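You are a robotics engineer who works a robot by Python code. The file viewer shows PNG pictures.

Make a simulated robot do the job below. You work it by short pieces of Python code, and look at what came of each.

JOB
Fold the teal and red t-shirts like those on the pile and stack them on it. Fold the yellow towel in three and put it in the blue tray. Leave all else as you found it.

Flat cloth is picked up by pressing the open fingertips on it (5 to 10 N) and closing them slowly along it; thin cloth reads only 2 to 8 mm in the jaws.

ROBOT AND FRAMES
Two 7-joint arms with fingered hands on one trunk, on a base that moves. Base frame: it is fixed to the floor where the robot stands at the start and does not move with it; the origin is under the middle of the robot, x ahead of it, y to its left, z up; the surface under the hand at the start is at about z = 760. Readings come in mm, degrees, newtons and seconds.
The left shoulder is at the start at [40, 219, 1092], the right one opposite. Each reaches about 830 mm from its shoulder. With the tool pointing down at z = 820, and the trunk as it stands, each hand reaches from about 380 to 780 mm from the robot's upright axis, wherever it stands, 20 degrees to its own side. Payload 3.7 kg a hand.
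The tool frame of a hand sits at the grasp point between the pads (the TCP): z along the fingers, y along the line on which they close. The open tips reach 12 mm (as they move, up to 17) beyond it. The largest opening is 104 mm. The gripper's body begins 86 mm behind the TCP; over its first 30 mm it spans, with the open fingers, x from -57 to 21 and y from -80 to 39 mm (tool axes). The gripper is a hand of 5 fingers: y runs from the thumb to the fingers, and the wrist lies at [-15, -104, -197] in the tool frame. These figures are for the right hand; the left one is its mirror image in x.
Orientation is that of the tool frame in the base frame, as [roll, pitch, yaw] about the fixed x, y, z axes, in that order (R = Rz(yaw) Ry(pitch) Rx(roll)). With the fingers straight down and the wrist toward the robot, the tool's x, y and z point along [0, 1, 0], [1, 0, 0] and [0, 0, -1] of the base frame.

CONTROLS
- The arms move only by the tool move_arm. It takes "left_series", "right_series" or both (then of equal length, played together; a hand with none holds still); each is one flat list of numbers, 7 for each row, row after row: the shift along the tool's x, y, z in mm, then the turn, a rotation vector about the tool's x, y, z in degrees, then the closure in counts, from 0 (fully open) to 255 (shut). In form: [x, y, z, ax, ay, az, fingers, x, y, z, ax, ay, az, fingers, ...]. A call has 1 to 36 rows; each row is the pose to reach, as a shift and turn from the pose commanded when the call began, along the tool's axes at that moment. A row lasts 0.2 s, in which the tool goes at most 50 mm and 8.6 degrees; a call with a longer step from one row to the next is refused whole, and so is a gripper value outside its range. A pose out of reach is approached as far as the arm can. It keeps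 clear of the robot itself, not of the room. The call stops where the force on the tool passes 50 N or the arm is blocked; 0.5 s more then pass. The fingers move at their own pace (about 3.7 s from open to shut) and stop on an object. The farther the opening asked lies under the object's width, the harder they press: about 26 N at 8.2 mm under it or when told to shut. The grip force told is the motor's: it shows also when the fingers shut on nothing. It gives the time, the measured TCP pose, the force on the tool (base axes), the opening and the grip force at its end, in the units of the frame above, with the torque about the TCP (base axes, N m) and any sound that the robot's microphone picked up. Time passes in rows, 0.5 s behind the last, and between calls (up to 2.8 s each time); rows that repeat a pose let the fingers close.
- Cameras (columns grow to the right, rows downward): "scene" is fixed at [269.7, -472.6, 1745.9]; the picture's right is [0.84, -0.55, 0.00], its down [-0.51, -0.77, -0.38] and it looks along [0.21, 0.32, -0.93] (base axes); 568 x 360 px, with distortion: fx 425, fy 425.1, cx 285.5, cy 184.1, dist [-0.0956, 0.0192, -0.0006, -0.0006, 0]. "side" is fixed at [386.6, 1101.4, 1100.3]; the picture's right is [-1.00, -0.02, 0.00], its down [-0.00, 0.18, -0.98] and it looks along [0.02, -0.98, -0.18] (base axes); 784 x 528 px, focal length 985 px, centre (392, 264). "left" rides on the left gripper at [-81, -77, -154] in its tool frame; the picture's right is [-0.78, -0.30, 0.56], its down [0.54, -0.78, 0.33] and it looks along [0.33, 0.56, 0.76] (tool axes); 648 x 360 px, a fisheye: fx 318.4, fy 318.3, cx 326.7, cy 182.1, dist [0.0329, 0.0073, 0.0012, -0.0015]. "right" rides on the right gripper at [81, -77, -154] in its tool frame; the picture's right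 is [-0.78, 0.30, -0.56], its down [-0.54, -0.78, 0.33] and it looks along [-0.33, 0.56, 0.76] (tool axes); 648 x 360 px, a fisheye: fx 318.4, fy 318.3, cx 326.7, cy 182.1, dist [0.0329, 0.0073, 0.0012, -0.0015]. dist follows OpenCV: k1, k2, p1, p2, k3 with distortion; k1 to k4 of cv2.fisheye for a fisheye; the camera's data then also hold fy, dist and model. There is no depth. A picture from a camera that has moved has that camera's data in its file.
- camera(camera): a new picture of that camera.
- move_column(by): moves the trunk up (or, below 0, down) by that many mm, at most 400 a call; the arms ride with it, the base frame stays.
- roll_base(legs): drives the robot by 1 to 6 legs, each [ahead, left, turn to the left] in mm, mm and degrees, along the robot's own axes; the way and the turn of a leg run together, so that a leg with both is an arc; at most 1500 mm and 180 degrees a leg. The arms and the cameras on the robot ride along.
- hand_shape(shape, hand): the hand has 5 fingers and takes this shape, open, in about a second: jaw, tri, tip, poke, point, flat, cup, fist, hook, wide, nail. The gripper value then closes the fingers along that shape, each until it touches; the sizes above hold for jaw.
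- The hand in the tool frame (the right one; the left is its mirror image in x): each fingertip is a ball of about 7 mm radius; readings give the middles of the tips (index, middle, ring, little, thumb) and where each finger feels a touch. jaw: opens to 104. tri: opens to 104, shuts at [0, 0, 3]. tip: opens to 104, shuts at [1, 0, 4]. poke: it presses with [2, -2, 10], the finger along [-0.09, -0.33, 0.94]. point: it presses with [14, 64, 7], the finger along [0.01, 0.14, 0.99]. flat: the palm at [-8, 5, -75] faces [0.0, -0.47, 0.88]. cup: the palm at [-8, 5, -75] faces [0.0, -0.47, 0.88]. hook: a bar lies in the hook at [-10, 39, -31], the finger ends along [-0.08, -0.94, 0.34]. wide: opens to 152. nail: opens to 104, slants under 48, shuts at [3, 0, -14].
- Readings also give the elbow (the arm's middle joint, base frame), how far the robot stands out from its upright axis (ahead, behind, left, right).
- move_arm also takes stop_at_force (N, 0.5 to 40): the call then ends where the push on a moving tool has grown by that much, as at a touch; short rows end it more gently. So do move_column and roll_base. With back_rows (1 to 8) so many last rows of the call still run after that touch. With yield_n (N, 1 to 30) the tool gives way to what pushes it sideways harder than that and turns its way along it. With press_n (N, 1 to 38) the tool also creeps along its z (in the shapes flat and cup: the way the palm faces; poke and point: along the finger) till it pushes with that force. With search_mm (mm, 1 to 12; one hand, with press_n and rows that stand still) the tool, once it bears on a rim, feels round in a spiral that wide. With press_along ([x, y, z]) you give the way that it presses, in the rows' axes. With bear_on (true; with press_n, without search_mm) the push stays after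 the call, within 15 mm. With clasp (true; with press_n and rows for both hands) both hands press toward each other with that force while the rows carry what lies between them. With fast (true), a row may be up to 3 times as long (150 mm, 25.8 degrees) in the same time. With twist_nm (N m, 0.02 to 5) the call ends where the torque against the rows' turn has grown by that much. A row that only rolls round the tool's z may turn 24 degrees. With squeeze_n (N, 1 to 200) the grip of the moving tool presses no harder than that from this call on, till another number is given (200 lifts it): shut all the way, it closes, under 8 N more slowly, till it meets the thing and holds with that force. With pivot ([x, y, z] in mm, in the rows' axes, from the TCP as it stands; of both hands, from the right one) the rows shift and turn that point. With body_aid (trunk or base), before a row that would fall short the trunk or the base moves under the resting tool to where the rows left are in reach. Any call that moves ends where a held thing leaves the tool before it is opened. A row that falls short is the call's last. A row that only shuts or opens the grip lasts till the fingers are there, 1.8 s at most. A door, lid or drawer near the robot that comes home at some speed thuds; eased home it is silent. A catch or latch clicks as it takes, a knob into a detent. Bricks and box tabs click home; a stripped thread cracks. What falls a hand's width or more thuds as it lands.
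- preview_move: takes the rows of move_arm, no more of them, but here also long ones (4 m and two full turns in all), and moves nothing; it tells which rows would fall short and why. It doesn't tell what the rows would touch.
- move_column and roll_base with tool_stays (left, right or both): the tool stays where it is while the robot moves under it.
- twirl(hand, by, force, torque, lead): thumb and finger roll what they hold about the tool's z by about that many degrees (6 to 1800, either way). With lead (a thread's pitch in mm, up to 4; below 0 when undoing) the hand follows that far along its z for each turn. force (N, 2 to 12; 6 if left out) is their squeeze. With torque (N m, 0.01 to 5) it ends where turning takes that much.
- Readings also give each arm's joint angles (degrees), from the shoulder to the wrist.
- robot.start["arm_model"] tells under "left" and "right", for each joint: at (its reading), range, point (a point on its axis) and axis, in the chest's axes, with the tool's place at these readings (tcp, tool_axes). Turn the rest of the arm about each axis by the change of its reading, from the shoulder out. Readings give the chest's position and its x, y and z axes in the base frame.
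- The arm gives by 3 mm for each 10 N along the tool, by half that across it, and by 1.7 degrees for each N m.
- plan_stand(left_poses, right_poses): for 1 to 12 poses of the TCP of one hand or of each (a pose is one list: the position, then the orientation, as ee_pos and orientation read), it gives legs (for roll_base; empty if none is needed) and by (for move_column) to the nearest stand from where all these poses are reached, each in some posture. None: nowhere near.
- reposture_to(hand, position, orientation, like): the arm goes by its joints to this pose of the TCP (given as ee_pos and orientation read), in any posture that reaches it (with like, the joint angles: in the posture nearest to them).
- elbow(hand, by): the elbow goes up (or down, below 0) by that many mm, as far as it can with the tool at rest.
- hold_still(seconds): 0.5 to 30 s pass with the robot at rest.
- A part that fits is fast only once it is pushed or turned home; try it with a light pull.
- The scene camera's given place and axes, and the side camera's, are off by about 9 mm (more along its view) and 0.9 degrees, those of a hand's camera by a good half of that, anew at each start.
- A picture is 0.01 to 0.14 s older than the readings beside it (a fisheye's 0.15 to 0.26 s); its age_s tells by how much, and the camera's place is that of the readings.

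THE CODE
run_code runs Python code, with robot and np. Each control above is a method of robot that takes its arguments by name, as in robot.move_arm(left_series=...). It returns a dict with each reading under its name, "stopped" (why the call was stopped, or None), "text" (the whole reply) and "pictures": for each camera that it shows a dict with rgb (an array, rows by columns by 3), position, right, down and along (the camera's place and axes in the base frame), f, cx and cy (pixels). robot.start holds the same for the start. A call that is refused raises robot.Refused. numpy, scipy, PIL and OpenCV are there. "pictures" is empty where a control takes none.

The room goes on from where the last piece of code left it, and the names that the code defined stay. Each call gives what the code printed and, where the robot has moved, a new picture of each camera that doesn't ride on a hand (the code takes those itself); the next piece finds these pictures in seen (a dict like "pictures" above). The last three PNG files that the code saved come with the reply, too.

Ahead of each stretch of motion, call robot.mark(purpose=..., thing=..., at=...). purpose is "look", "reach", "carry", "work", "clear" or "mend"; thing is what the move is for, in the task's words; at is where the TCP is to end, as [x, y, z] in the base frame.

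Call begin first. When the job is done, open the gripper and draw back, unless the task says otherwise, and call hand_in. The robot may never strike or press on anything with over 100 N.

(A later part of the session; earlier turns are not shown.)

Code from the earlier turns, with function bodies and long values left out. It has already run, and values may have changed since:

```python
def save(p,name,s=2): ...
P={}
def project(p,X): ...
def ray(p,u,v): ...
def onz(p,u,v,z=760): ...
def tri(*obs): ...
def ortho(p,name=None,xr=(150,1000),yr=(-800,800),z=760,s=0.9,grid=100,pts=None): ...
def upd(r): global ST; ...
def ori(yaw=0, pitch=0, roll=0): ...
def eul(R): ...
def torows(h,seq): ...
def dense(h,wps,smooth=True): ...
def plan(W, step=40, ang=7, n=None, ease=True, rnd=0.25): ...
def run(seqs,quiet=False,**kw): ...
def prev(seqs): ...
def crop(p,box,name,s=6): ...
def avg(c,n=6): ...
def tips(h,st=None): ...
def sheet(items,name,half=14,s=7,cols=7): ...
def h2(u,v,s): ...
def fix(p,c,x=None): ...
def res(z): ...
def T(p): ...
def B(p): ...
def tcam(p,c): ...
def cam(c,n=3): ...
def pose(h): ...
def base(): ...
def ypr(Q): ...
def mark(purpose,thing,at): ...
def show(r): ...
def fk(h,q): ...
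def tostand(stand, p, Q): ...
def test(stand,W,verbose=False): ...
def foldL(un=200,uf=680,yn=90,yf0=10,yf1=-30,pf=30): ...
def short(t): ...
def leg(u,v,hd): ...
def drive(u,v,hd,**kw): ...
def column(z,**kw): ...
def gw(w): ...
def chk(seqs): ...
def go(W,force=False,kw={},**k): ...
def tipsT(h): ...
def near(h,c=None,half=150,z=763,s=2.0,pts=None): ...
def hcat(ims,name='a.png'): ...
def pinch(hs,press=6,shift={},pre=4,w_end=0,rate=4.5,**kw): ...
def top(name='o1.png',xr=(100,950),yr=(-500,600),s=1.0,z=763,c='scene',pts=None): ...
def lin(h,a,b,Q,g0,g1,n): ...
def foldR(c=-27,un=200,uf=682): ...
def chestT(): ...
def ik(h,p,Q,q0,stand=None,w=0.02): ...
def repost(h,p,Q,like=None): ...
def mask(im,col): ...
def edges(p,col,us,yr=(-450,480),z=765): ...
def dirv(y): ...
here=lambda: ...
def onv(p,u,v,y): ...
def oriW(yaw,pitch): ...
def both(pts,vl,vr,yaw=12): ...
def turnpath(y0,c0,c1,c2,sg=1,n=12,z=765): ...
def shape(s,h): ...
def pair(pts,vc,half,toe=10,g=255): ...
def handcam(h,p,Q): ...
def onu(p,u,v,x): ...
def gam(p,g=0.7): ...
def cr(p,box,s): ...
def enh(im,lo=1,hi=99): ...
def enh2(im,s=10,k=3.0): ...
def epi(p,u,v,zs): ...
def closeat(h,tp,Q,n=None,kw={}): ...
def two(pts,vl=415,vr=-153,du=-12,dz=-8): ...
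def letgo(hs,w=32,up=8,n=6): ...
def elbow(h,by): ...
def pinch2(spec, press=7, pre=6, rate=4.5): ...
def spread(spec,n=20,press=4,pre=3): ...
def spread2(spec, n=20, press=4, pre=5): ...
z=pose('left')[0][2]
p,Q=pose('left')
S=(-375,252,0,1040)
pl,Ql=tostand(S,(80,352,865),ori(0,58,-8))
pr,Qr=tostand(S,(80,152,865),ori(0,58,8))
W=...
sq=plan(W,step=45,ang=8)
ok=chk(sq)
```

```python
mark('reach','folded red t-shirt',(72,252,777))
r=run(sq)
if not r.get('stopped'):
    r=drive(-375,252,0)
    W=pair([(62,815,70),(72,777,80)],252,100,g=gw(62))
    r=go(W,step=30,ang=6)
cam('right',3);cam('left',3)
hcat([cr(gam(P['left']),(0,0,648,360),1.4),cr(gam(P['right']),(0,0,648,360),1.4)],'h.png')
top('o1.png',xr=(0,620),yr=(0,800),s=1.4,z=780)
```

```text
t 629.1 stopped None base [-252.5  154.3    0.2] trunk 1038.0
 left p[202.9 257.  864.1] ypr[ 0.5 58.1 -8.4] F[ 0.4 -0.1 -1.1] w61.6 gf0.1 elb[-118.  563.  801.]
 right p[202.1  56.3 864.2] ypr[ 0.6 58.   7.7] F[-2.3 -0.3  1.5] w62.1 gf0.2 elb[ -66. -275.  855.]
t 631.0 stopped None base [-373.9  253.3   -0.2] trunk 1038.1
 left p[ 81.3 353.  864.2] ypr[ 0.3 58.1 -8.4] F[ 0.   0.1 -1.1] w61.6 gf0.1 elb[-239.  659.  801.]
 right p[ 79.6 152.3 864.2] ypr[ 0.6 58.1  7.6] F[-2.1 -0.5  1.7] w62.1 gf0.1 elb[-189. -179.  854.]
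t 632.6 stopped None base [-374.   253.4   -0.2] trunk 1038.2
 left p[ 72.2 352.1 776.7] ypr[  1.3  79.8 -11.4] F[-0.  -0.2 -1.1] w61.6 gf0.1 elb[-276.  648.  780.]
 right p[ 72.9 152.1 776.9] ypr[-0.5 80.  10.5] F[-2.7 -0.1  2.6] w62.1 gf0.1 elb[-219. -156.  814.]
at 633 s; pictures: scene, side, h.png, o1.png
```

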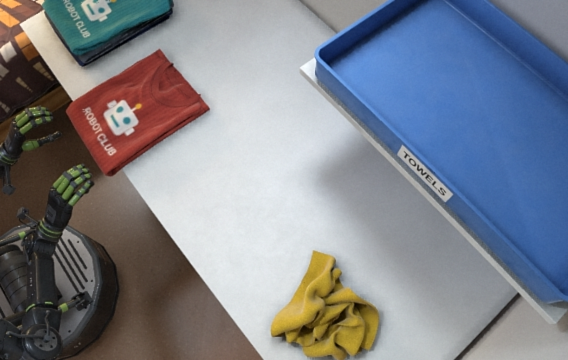

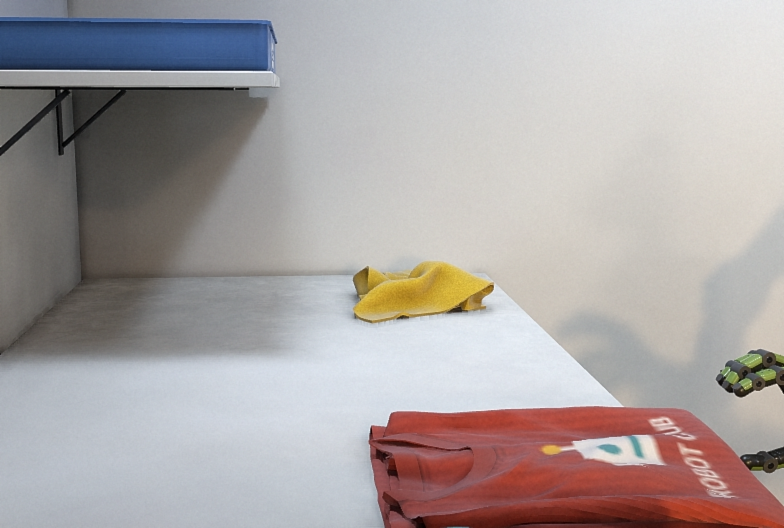

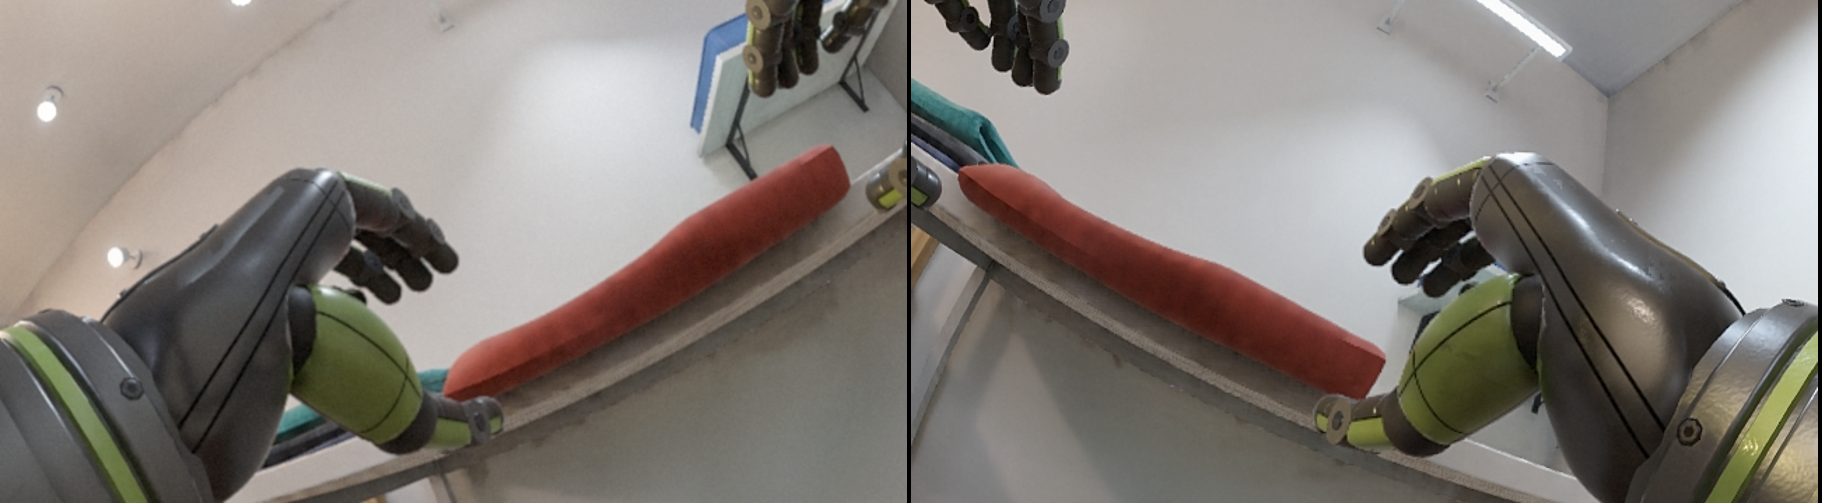

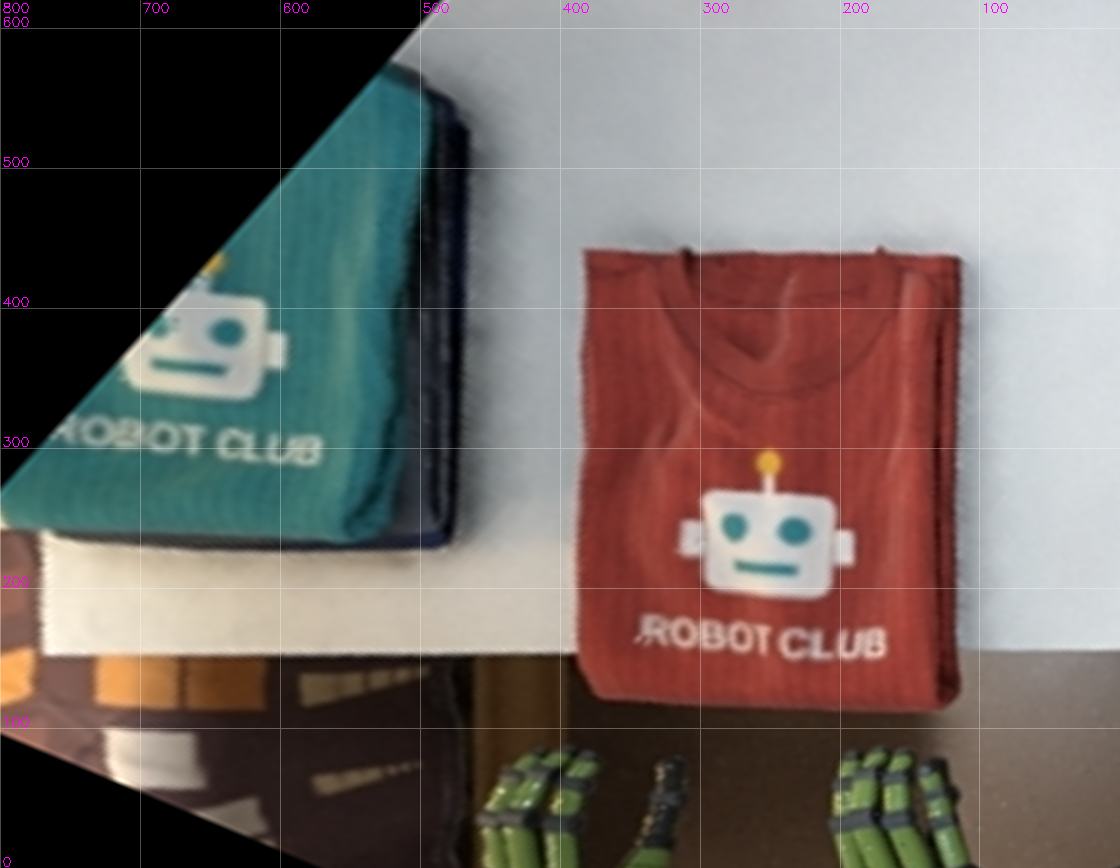

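```python
mark('reach','folded red t-shirt',(137,252,769))
QL=ori(0,80,-10); QR=ori(0,80,10)
sq={}
for h,Q,u,v in (('left',QL,138,351),('right',QR,135,154)):
    a=np.array((u,v,777.)); b=np.array((u,v,769.))
    sq[h]=lin(h,pose(h)[0],a,Q,gw(62),gw(58),5)+lin(h,a,b,Q,gw(58),255,11)+[(b,Q,255)]*3
assert chk(sq); r=run(sq)
cam('right',3);cam('left',3)
hcat([cr(gam(P['left']),(220,40,600,360),2.3),cr(gam(P['right']),(50,40,430,360),2.3)],'h.png')
```

```text
t 638.6 stopped None base [-374.   253.4   -0.2] trunk 1038.2
 left p[138.5 351.2 770. ] ypr[-1.8 80.1 -8.2] F[ 0.2 -0.5  0.4] w11.4 gf26.4 elb[-238.  627.  779.]
 right p[134.9 153.7 769.3] ypr[-0.6 80.1 10.6] F[-3.  -0.3  3.8] w4.9 gf26.3 elb[-193. -137.  813.]
at 639 s; pictures: scene, side, h.png
```

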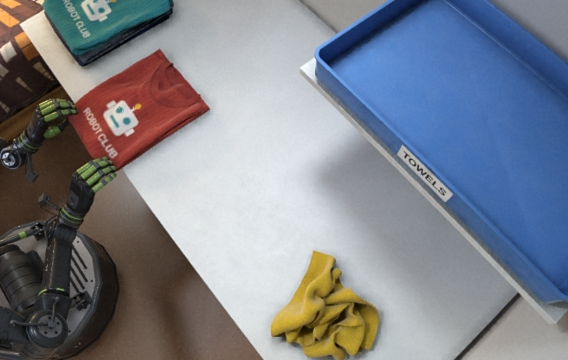

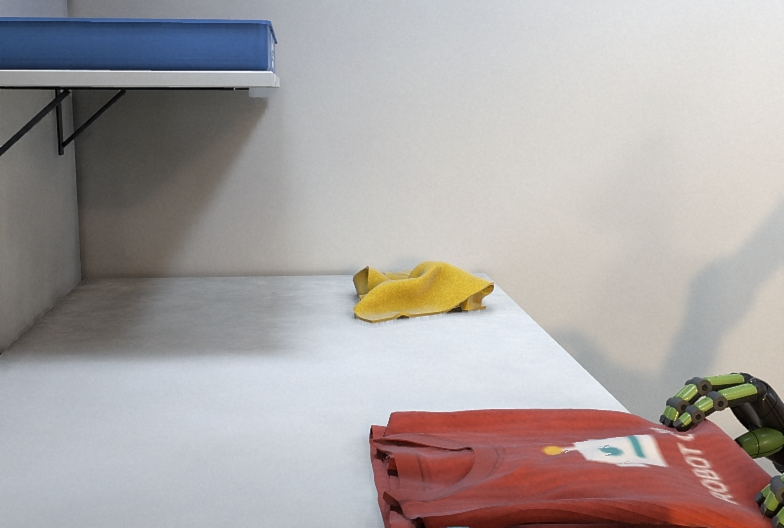

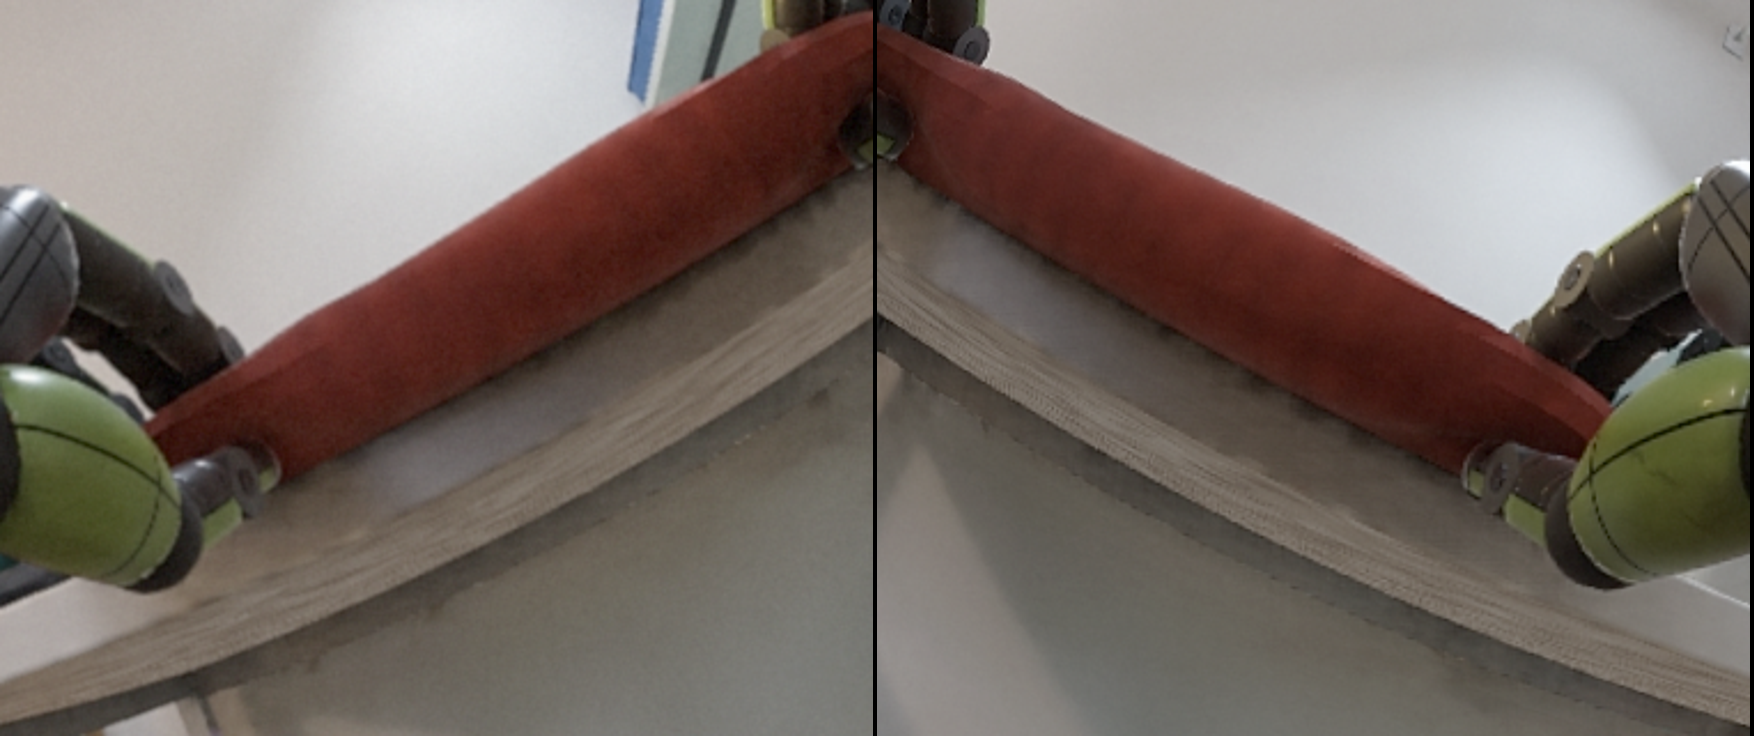

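```python
mark('carry','folded red t-shirt',(290,252,1170))
W=pair([(140,800,76),(155,860,58),(200,965,38),(255,1065,26),(290,1170,22)],252.5,98.5)
r=go(W,step=35,ang=6)
lay=[(568,1160,25),(580,1132,25),(565,1116,27),(526,1096,32),(476,1060,39),(417,1008,47),(352,949,56),(298,890,66),(268,848,72)]
for tz in (1040,1090):
    print(tz,short(test((-160,492,8,tz),pair(lay,612,98.5))))
hcat([cr(cam('side',3),(250,0,784,528),1.6)],'b.png')
```

```text
t 643.2 stopped None base [-374.   253.4   -0.2] trunk 1038.6
 left p[ 288.7  351.4 1169.1] ypr[  0.1  22.1 -10.3] F[ 0.4  0.2 -1.7] w6.0 gf25.9 elb[ -28.  533. 1090.]
 right p[ 290.8  155.7 1168.5] ypr[ 0.3 21.8  9.7] F[-1.   0.  -0.5] w2.3 gf25.8 elb[ -41.  -50. 1120.]
1040 ok
1090 ok
at 645 s; pictures: scene, side, b.png
```

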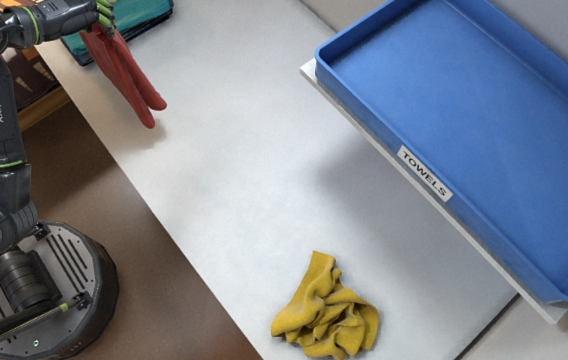

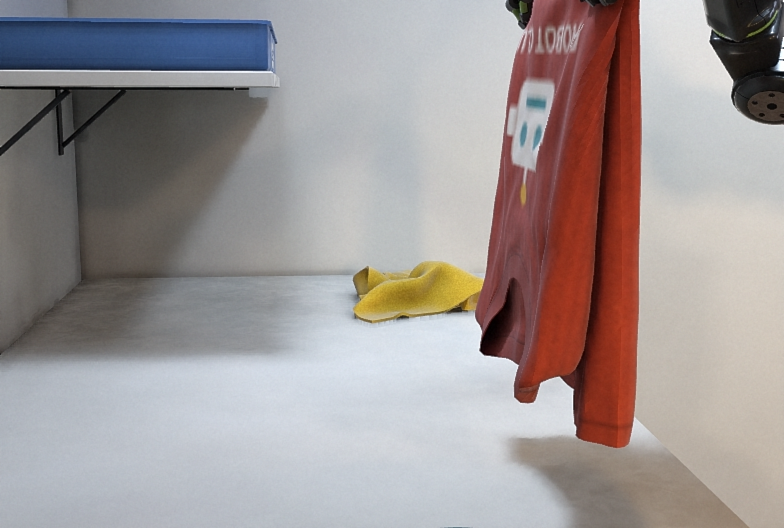

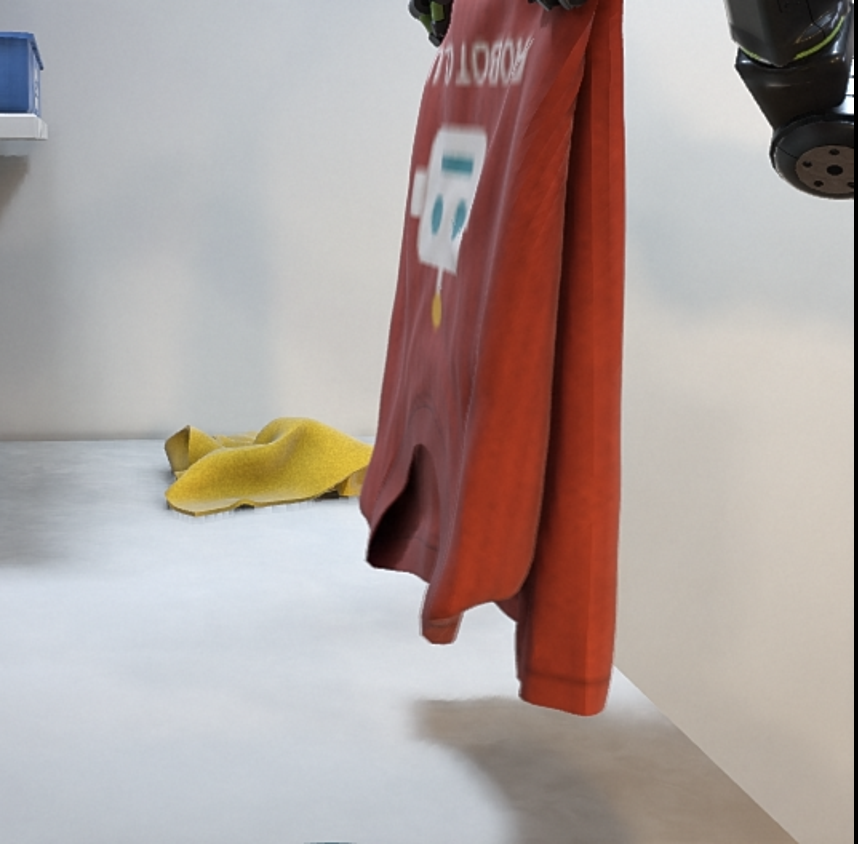

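```python
p=P['side']
print(onv(p,625,447,385).round(),onv(p,580,438,350).round(),onv(p,525,402,320).round(),onv(p,483,353,170).round())
cam('left',3);cam('right',3)
hcat([cr(gam(P['left']),(0,0,648,360),1.4),cr(gam(P['right']),(0,0,648,360),1.4)],'h.png')
```

```text
[273. 385. 845.] [296. 350. 840.] [333. 320. 860.] [338. 170. 859.]
at 645 s; pictures: h.png
```

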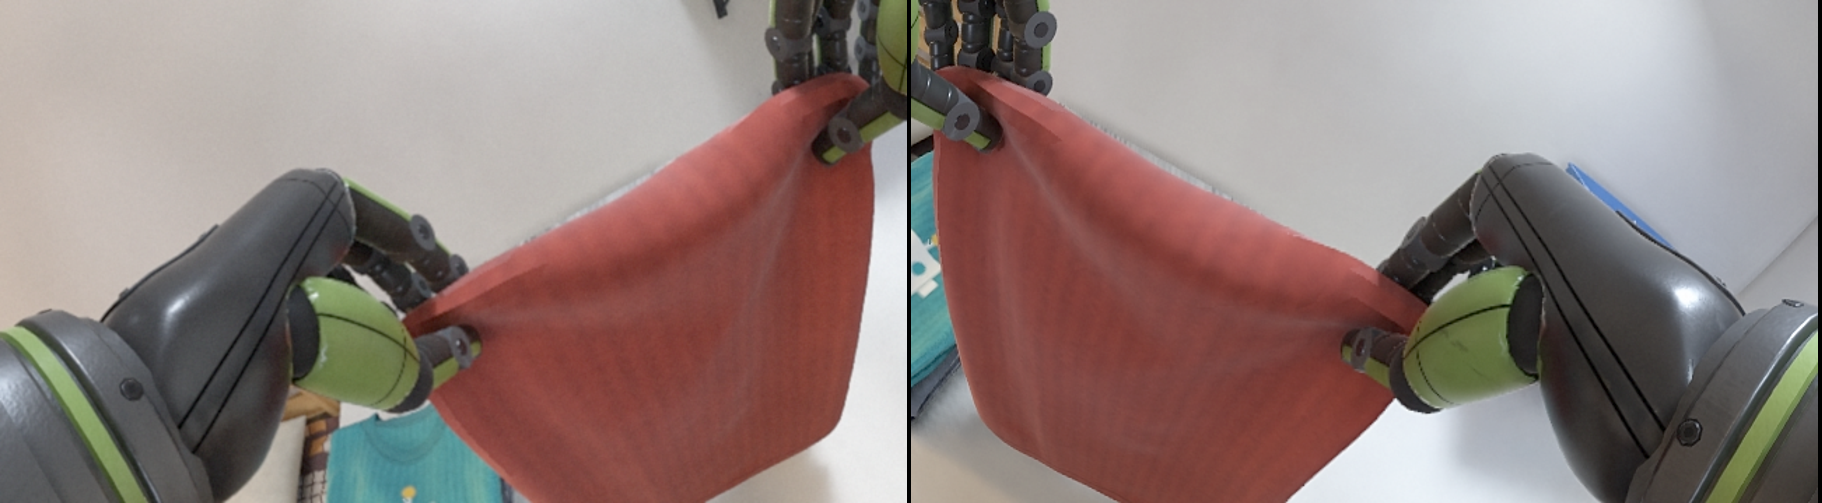

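```python
mark('carry','folded red t-shirt',(570,612,1175))
r=column(1075)
r=drive(-160,492,8)
if not r.get('stopped'):
    r=go(pair([(570,1172,25)],612,98.5),step=25,ang=4)
cam('left',3);cam('right',3)
hcat([cr(gam(P['left']),(0,0,648,360),1.4),cr(gam(P['right']),(0,0,648,360),1.4)],'h.png')
hcat([ortho(gam(P[h]),None,xr=(200,650),yr=(420,820),z=822,s=2,grid=50) for h in ('left','right')],'o1.png')
```

```text
t 645.7 stopped None base [-374.   253.4   -0.2] trunk 1074.8
 left p[ 289.6  351.2 1204.5] ypr[  0.1  22.  -10.3] F[-0.  -0.1 -1.1] w6.0 gf26.5 elb[ -28.  533. 1127.]
 right p[ 291.3  154.6 1204.1] ypr[ 0.3 21.7  9.7] F[-1.5 -0.  -0.4] w2.3 gf26.1 elb[ -41.  -50. 1156.]
t 648.7 stopped None base [-165.   488.6    8.2] trunk 1074.7
 left p[ 480.7  681.1 1205.3] ypr[  8.2  22.1 -10.3] F[ 0.5  0.  -1.5] w6.0 gf25.8 elb[ 141.  816. 1127.]
 right p[ 510.2  488.  1204.8] ypr[ 8.4 21.8  9.7] F[-1.  -0.3 -0.6] w2.3 gf25.8 elb[ 211.  237. 1157.]
t 651.7 stopped None base [-165.   488.6    8.2] trunk 1074.7
 left p[ 570.3  711.  1171.8] ypr[ -0.   25.1 -10.2] F[ 0.4 -0.  -1.5] w6.0 gf25.6 elb[ 147.  785. 1140.]
 right p[ 570.4  513.6 1171.7] ypr[ 0.2 24.8 10. ] F[-1.1 -0.3 -0.2] w2.3 gf25.7 elb[ 215.  286. 1150.]
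at 653 s; pictures: scene, side, h.png, o1.png
```

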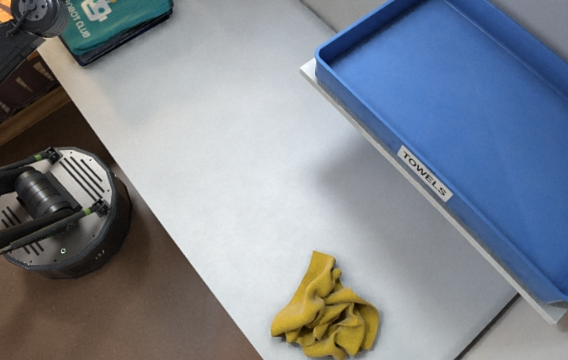

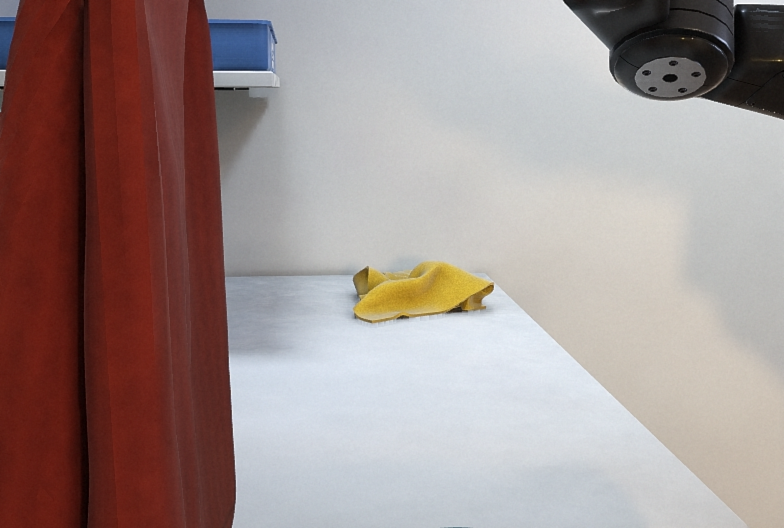

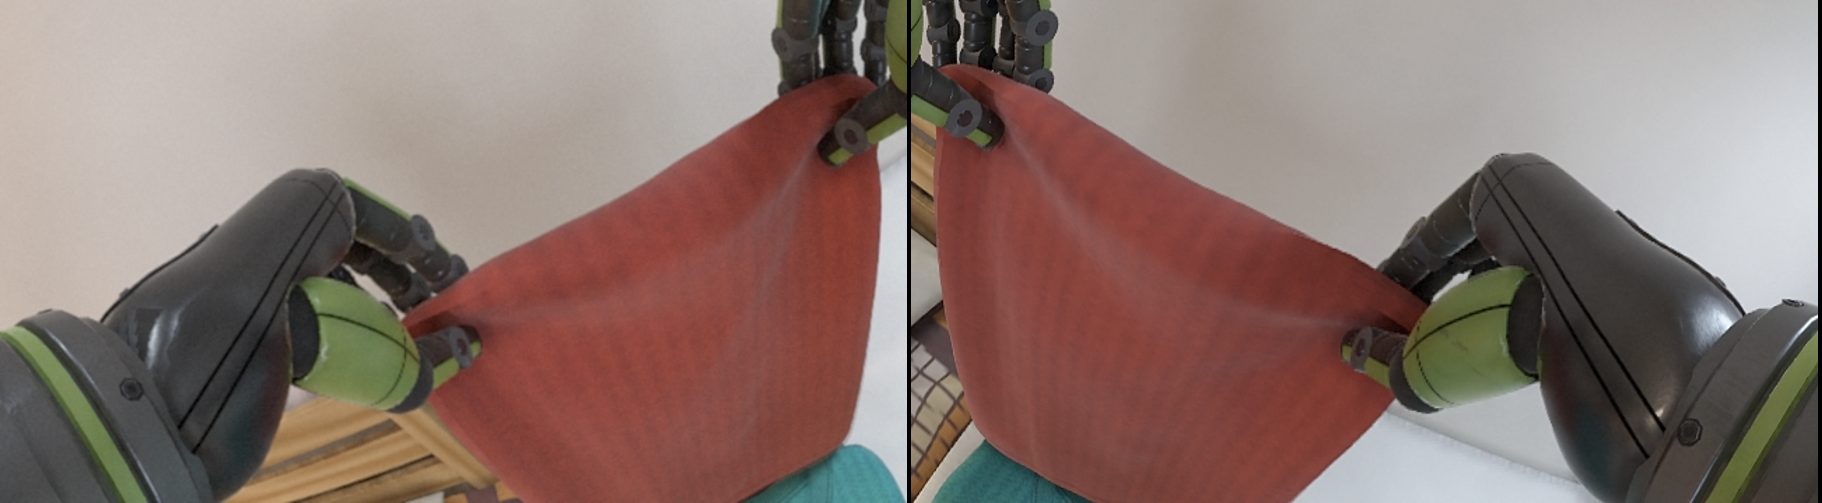

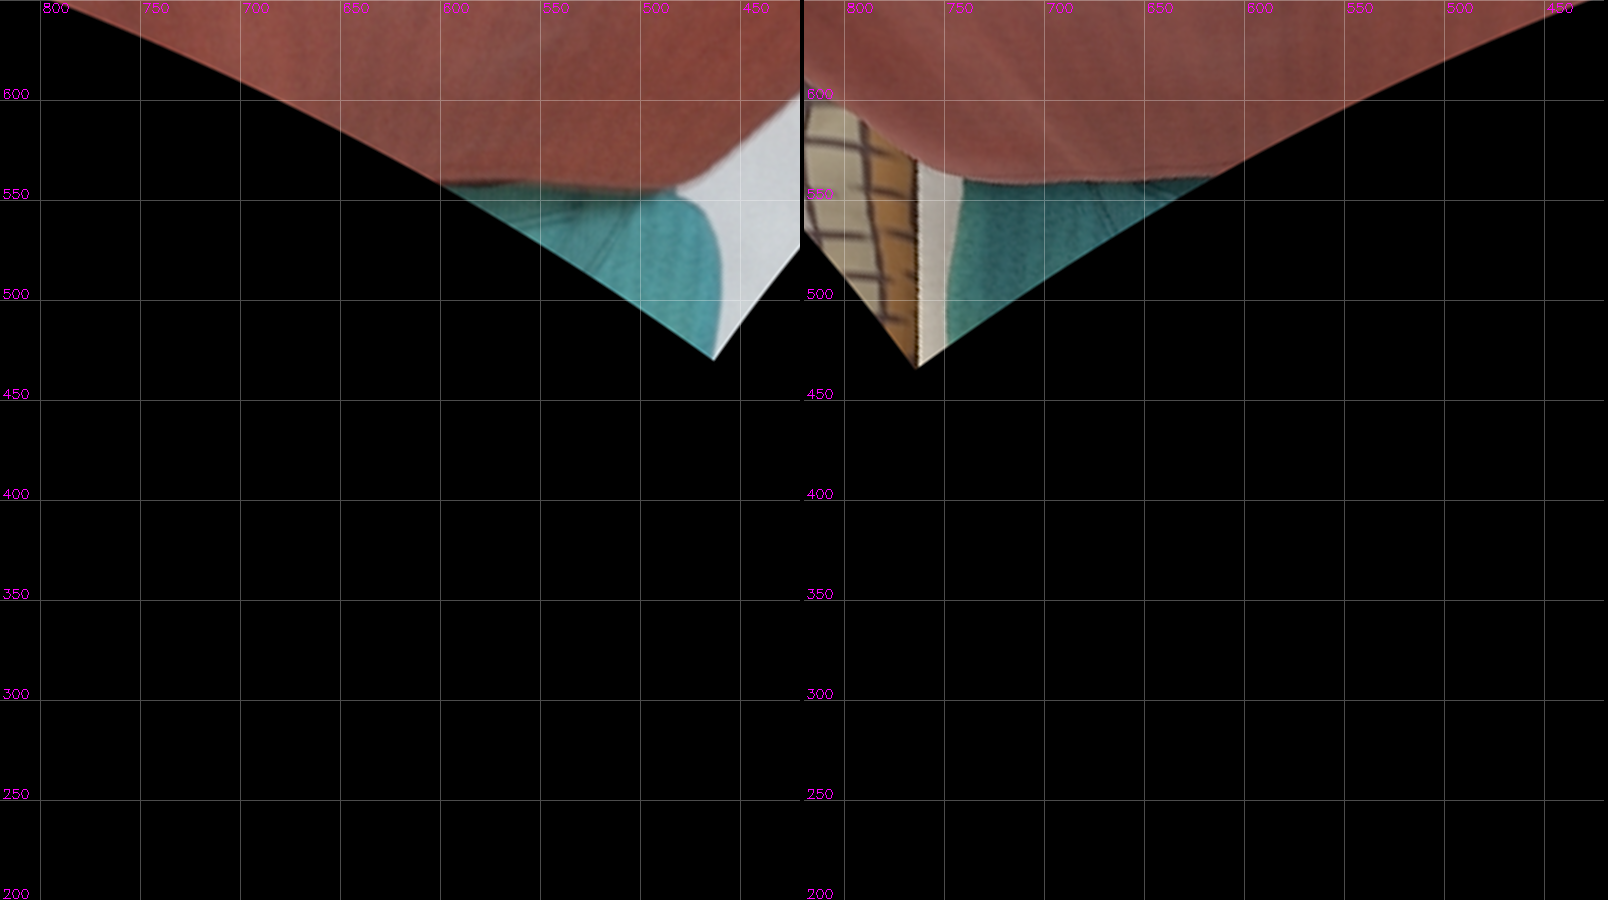

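```python
mark('carry','folded red t-shirt',(268,612,848))
pts=[(584,1148,25,607),(568,1131,27,607),(529,1108,32,608),(479,1069,39,609),(419,1015,47,610),(354,953,56,611)]
W={'left':[((u,vc+98.5,z),ori(0,p,-10),255) for u,z,p,vc in pts],'right':[((u,vc-98.5,z),ori(0,p,10),255) for u,z,p,vc in pts]}
r=go(W,step=18,ang=4,rnd=0.15)
cam('left',3);cam('right',3)
hcat([cr(gam(P['left']),(0,0,648,360),1.4),cr(gam(P['right']),(0,0,648,360),1.4)],'h.png')
hcat([cr(gam(cam('scene',3)),(20,0,240,110),6)],'o1.png')
```

```text
t 657.9 stopped None base [-165.   488.6    8.2] trunk 1074.0
 left p[353.4 708.4 953.1] ypr[ 0.  55.7 -9.8] F[ 0.4  0.4 -1.2] w5.7 gf25.1 elb[-74. 913. 841.]
 right p[354.4 513.  952.5] ypr[ 0.3 56.2  9.7] F[-1.8 -0.6  1.5] w1.8 gf26.1 elb[182. 174. 954.]
at 659 s; pictures: scene, side, h.png, o1.png
```

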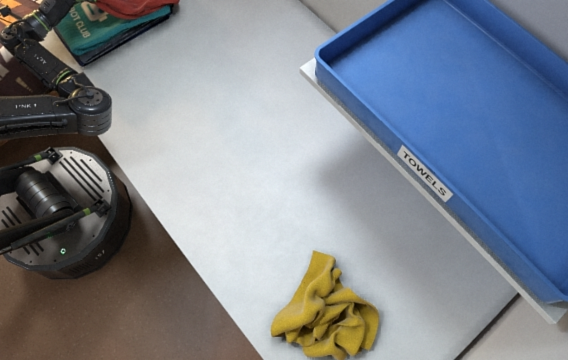

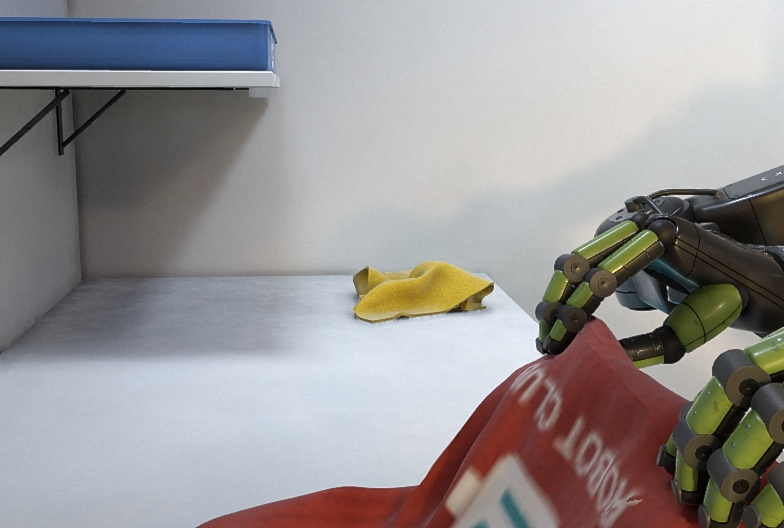

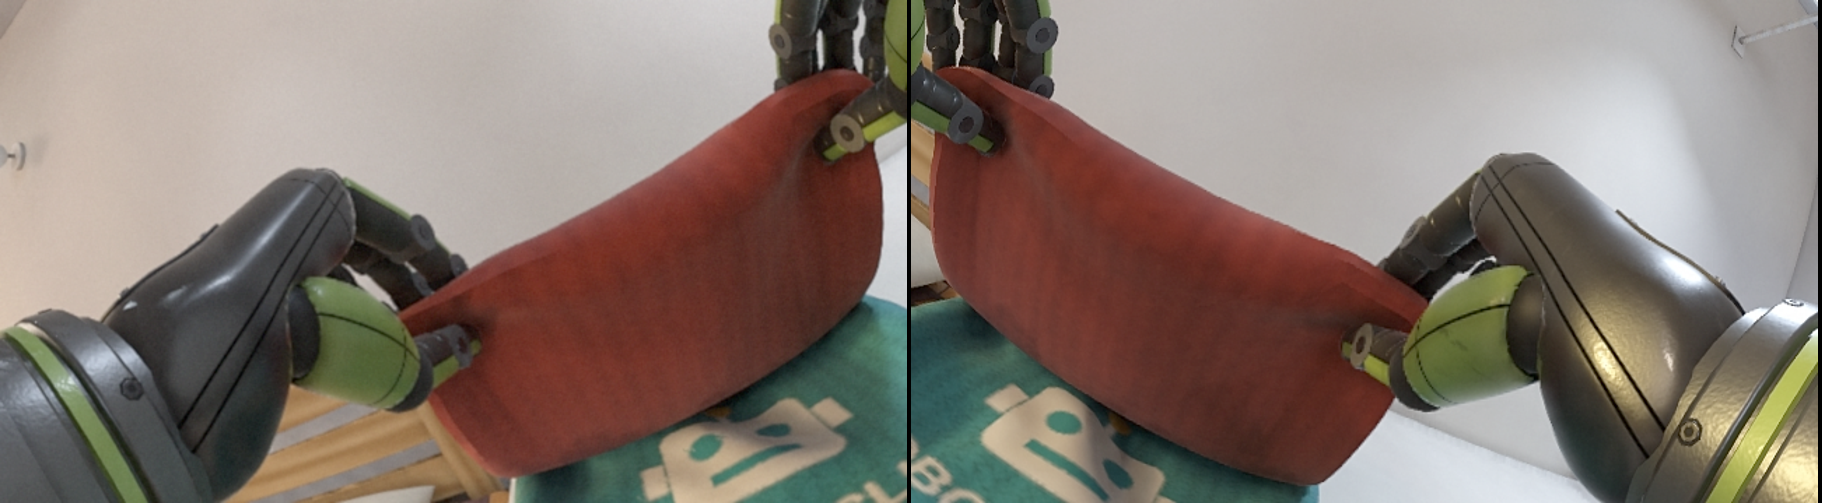

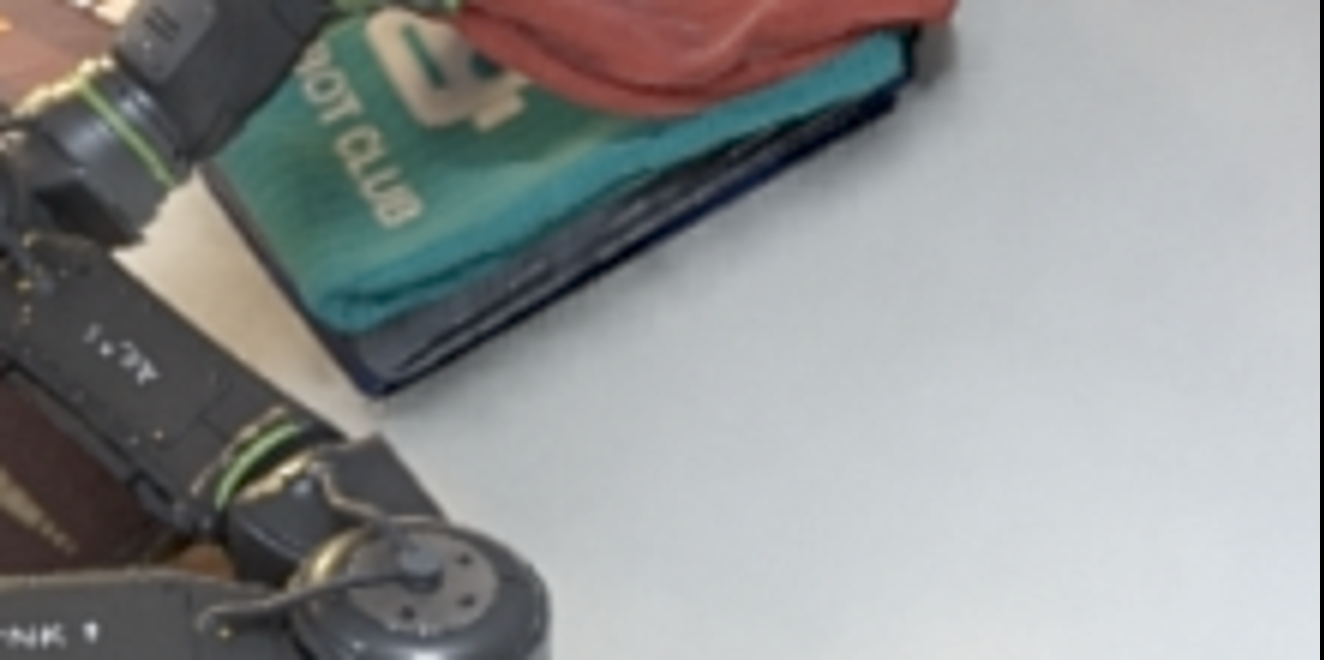

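```python
p=P['scene']
for nm,(x,y),z in [('red corner',(20+950/6,20/6),822),('teal corner',(20+900/6,45/6),815),('teal near',(20+340/6,330/6),808),('navy near',(20+378/6,395/6),762),('navy far',(20+895/6,105/6),762)]:
    print(nm,onz(p,x,y,z).round())
ortho(gam(p),'o1.png',xr=(200,660),yr=(380,700),z=820,s=2.2,grid=50);
```

```text
red corner [567. 453. 822.]
teal corner [541. 463. 815.]
teal near [238. 498. 808.]
navy near [235. 496. 762.]
navy far [535. 483. 762.]
at 659 s; pictures: o1.png
```

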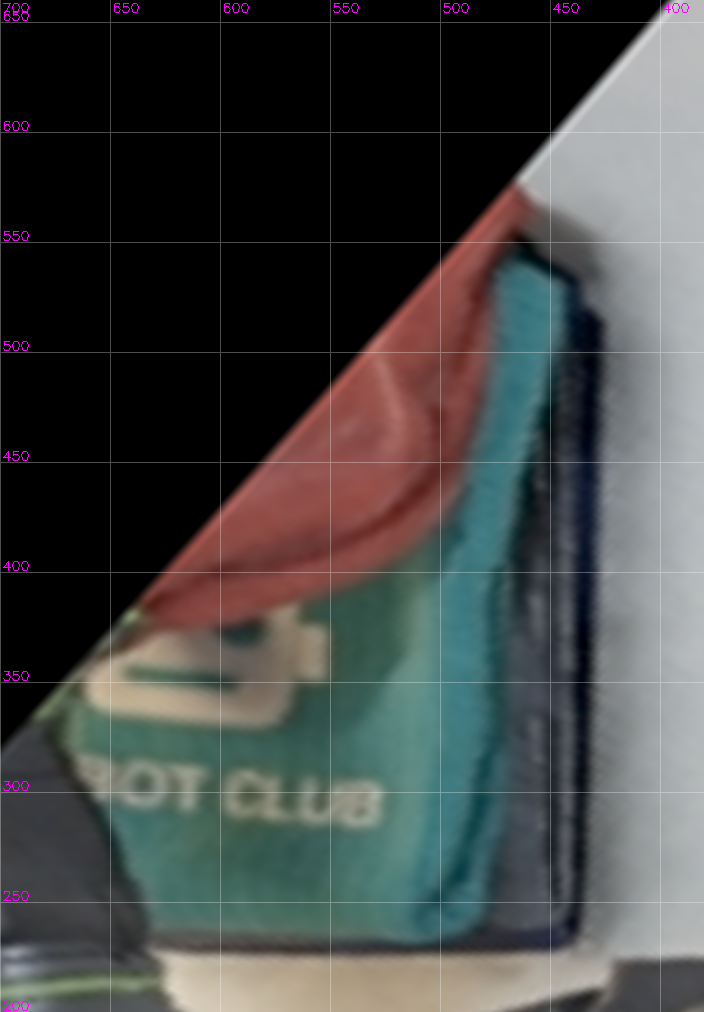

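```python
pts=[(296,892,66,613),(263,846,72,614)]
W={'left':[((u,vc+98.5,z),ori(0,p,-10),255) for u,z,p,vc in pts],'right':[((u,vc-98.5,z),ori(0,p,10),255) for u,z,p,vc in pts]}
r=go(W,step=16,ang=4,rnd=0.15)
cam('left',3);cam('right',3)
hcat([cr(gam(P['left']),(0,0,648,360),1.4),cr(gam(P['right']),(0,0,648,360),1.4)],'h.png')
hcat([cr(gam(cam('scene',3)),(20,0,240,110),6)],'o1.png')
```

```text
t 661.8 stopped None base [-165.   488.6    8.2] trunk 1074.5
 left p[262.9 712.7 846.3] ypr[  0.1  72.2 -10.2] F[ 0.4 -0.1 -0.6] w5.7 gf26.4 elb[-243.  755.  773.]
 right p[263.2 515.3 845.3] ypr[-0.5 71.7 10.6] F[-2.2 -0.6  2.1] w1.8 gf25.8 elb[106. 182. 848.]
at 667 s; pictures: scene, side, h.png, o1.png
```

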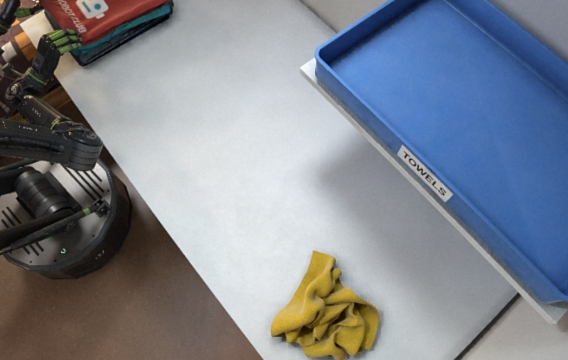

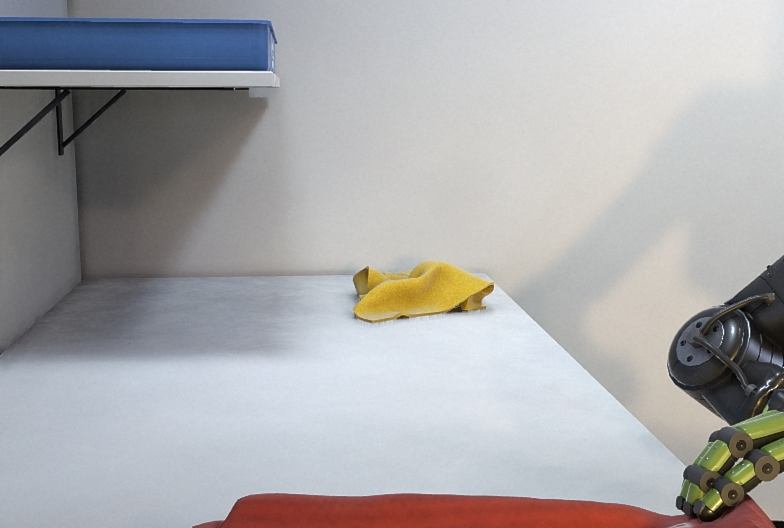

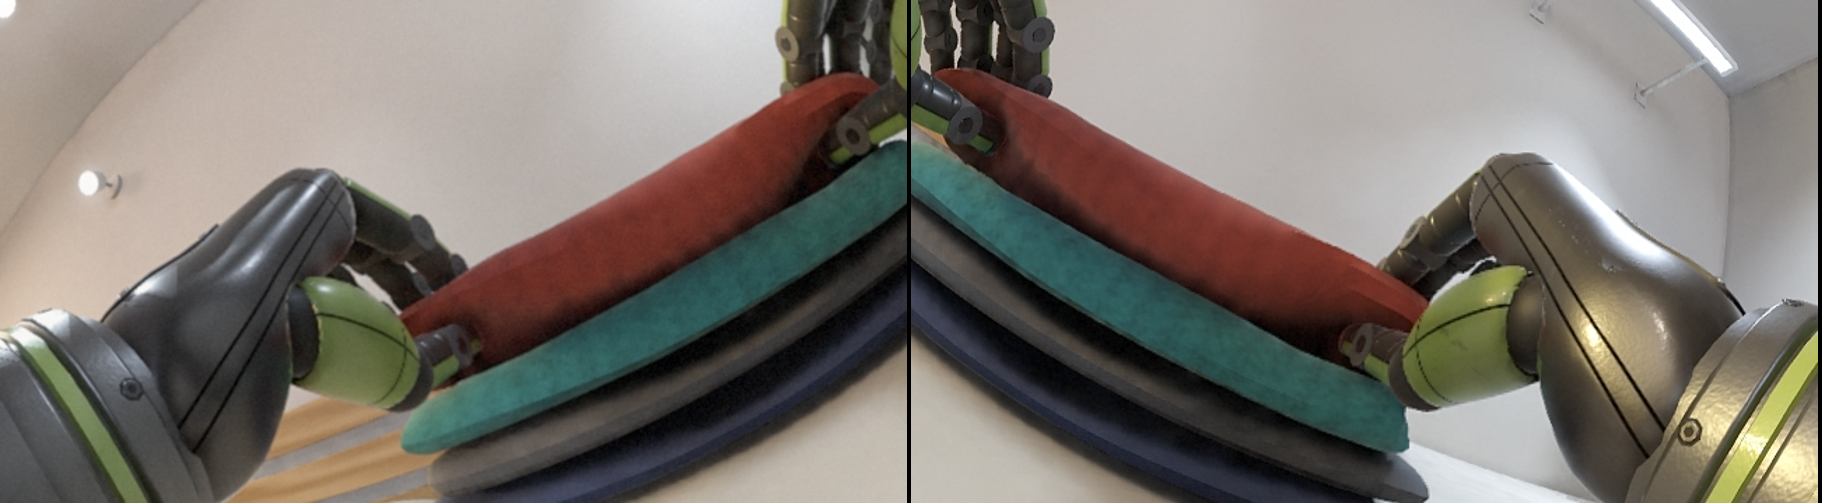

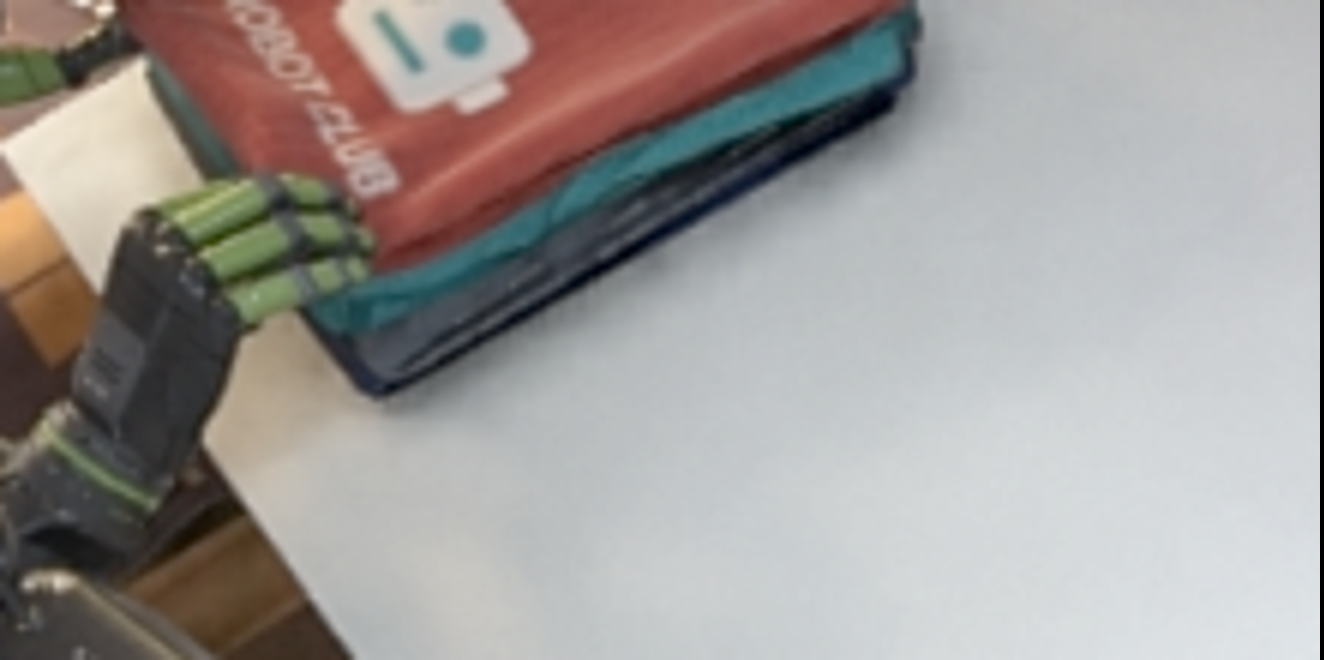

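```python
mark('clear','pile of t-shirts',(175,605,860))
sq={h:lin(h,pose(h)[0],pose(h)[0]+[-2,0,14],pose(h)[1],232,gw(36),7) for h in ('left','right')}
r=run(sq,quiet=True)
r=drive(-252,483,6)
pl,Ql=pose('left'); pr,Qr=pose('right')
print(pl,pr)
W={'left':[((pl[0]+5,pl[1],930),ori(0,55,-6),gw(40)),((260,680,1030),ori(-5,22),gw(44))],
   'right':[((pr[0]+5,pr[1],930),ori(0,55,6),gw(40)),((260,470,1030),ori(5,22),gw(44))]}
r=go(W,step=40,ang=8)
cam('left',4);cam('right',4)
hcat([cr(gam(P['left']),(0,0,648,360),1.4),cr(gam(P['right']),(0,0,648,360),1.4)],'h.png')
hcat([ortho(gam(P[h]),None,xr=(190,640),yr=(420,820),z=845,s=2,grid=50) for h in ('left','right')],'o1.png')
```

```text
t 671.3 stopped None base [-251.3  487.     5.9] trunk 1074.4
 left p[181.9 690.5 860.6] ypr[ -2.1  72.3 -10.3] F[ 0.3  0.2 -1. ] w34.8 gf0.1 elb[-319.  763.  774.]
 right p[173.9 493.7 860.8] ypr[-3.  72.1 10.8] F[-2.6 -0.7  2.3] w35.6 gf0.0 elb[  8. 165. 850.]
[181.9 690.5 860.6] [173.9 493.7 860.8]
t 673.5 stopped None base [-251.5  487.1    5.9] trunk 1075.2
 left p[ 261.1  680.3 1029.3] ypr[-4.9 21.9 -0. ] F[ 0.  -0.5 -0.8] w42.9 gf0.0 elb[  6. 870. 945.]
 right p[ 261.4  470.  1029.5] ypr[ 5.3 22.  -0.1] F[-1.  -0.4  0.2] w43.4 gf0.1 elb[105. 241. 959.]
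at 673 s; pictures: scene, side, h.png, o1.png
```

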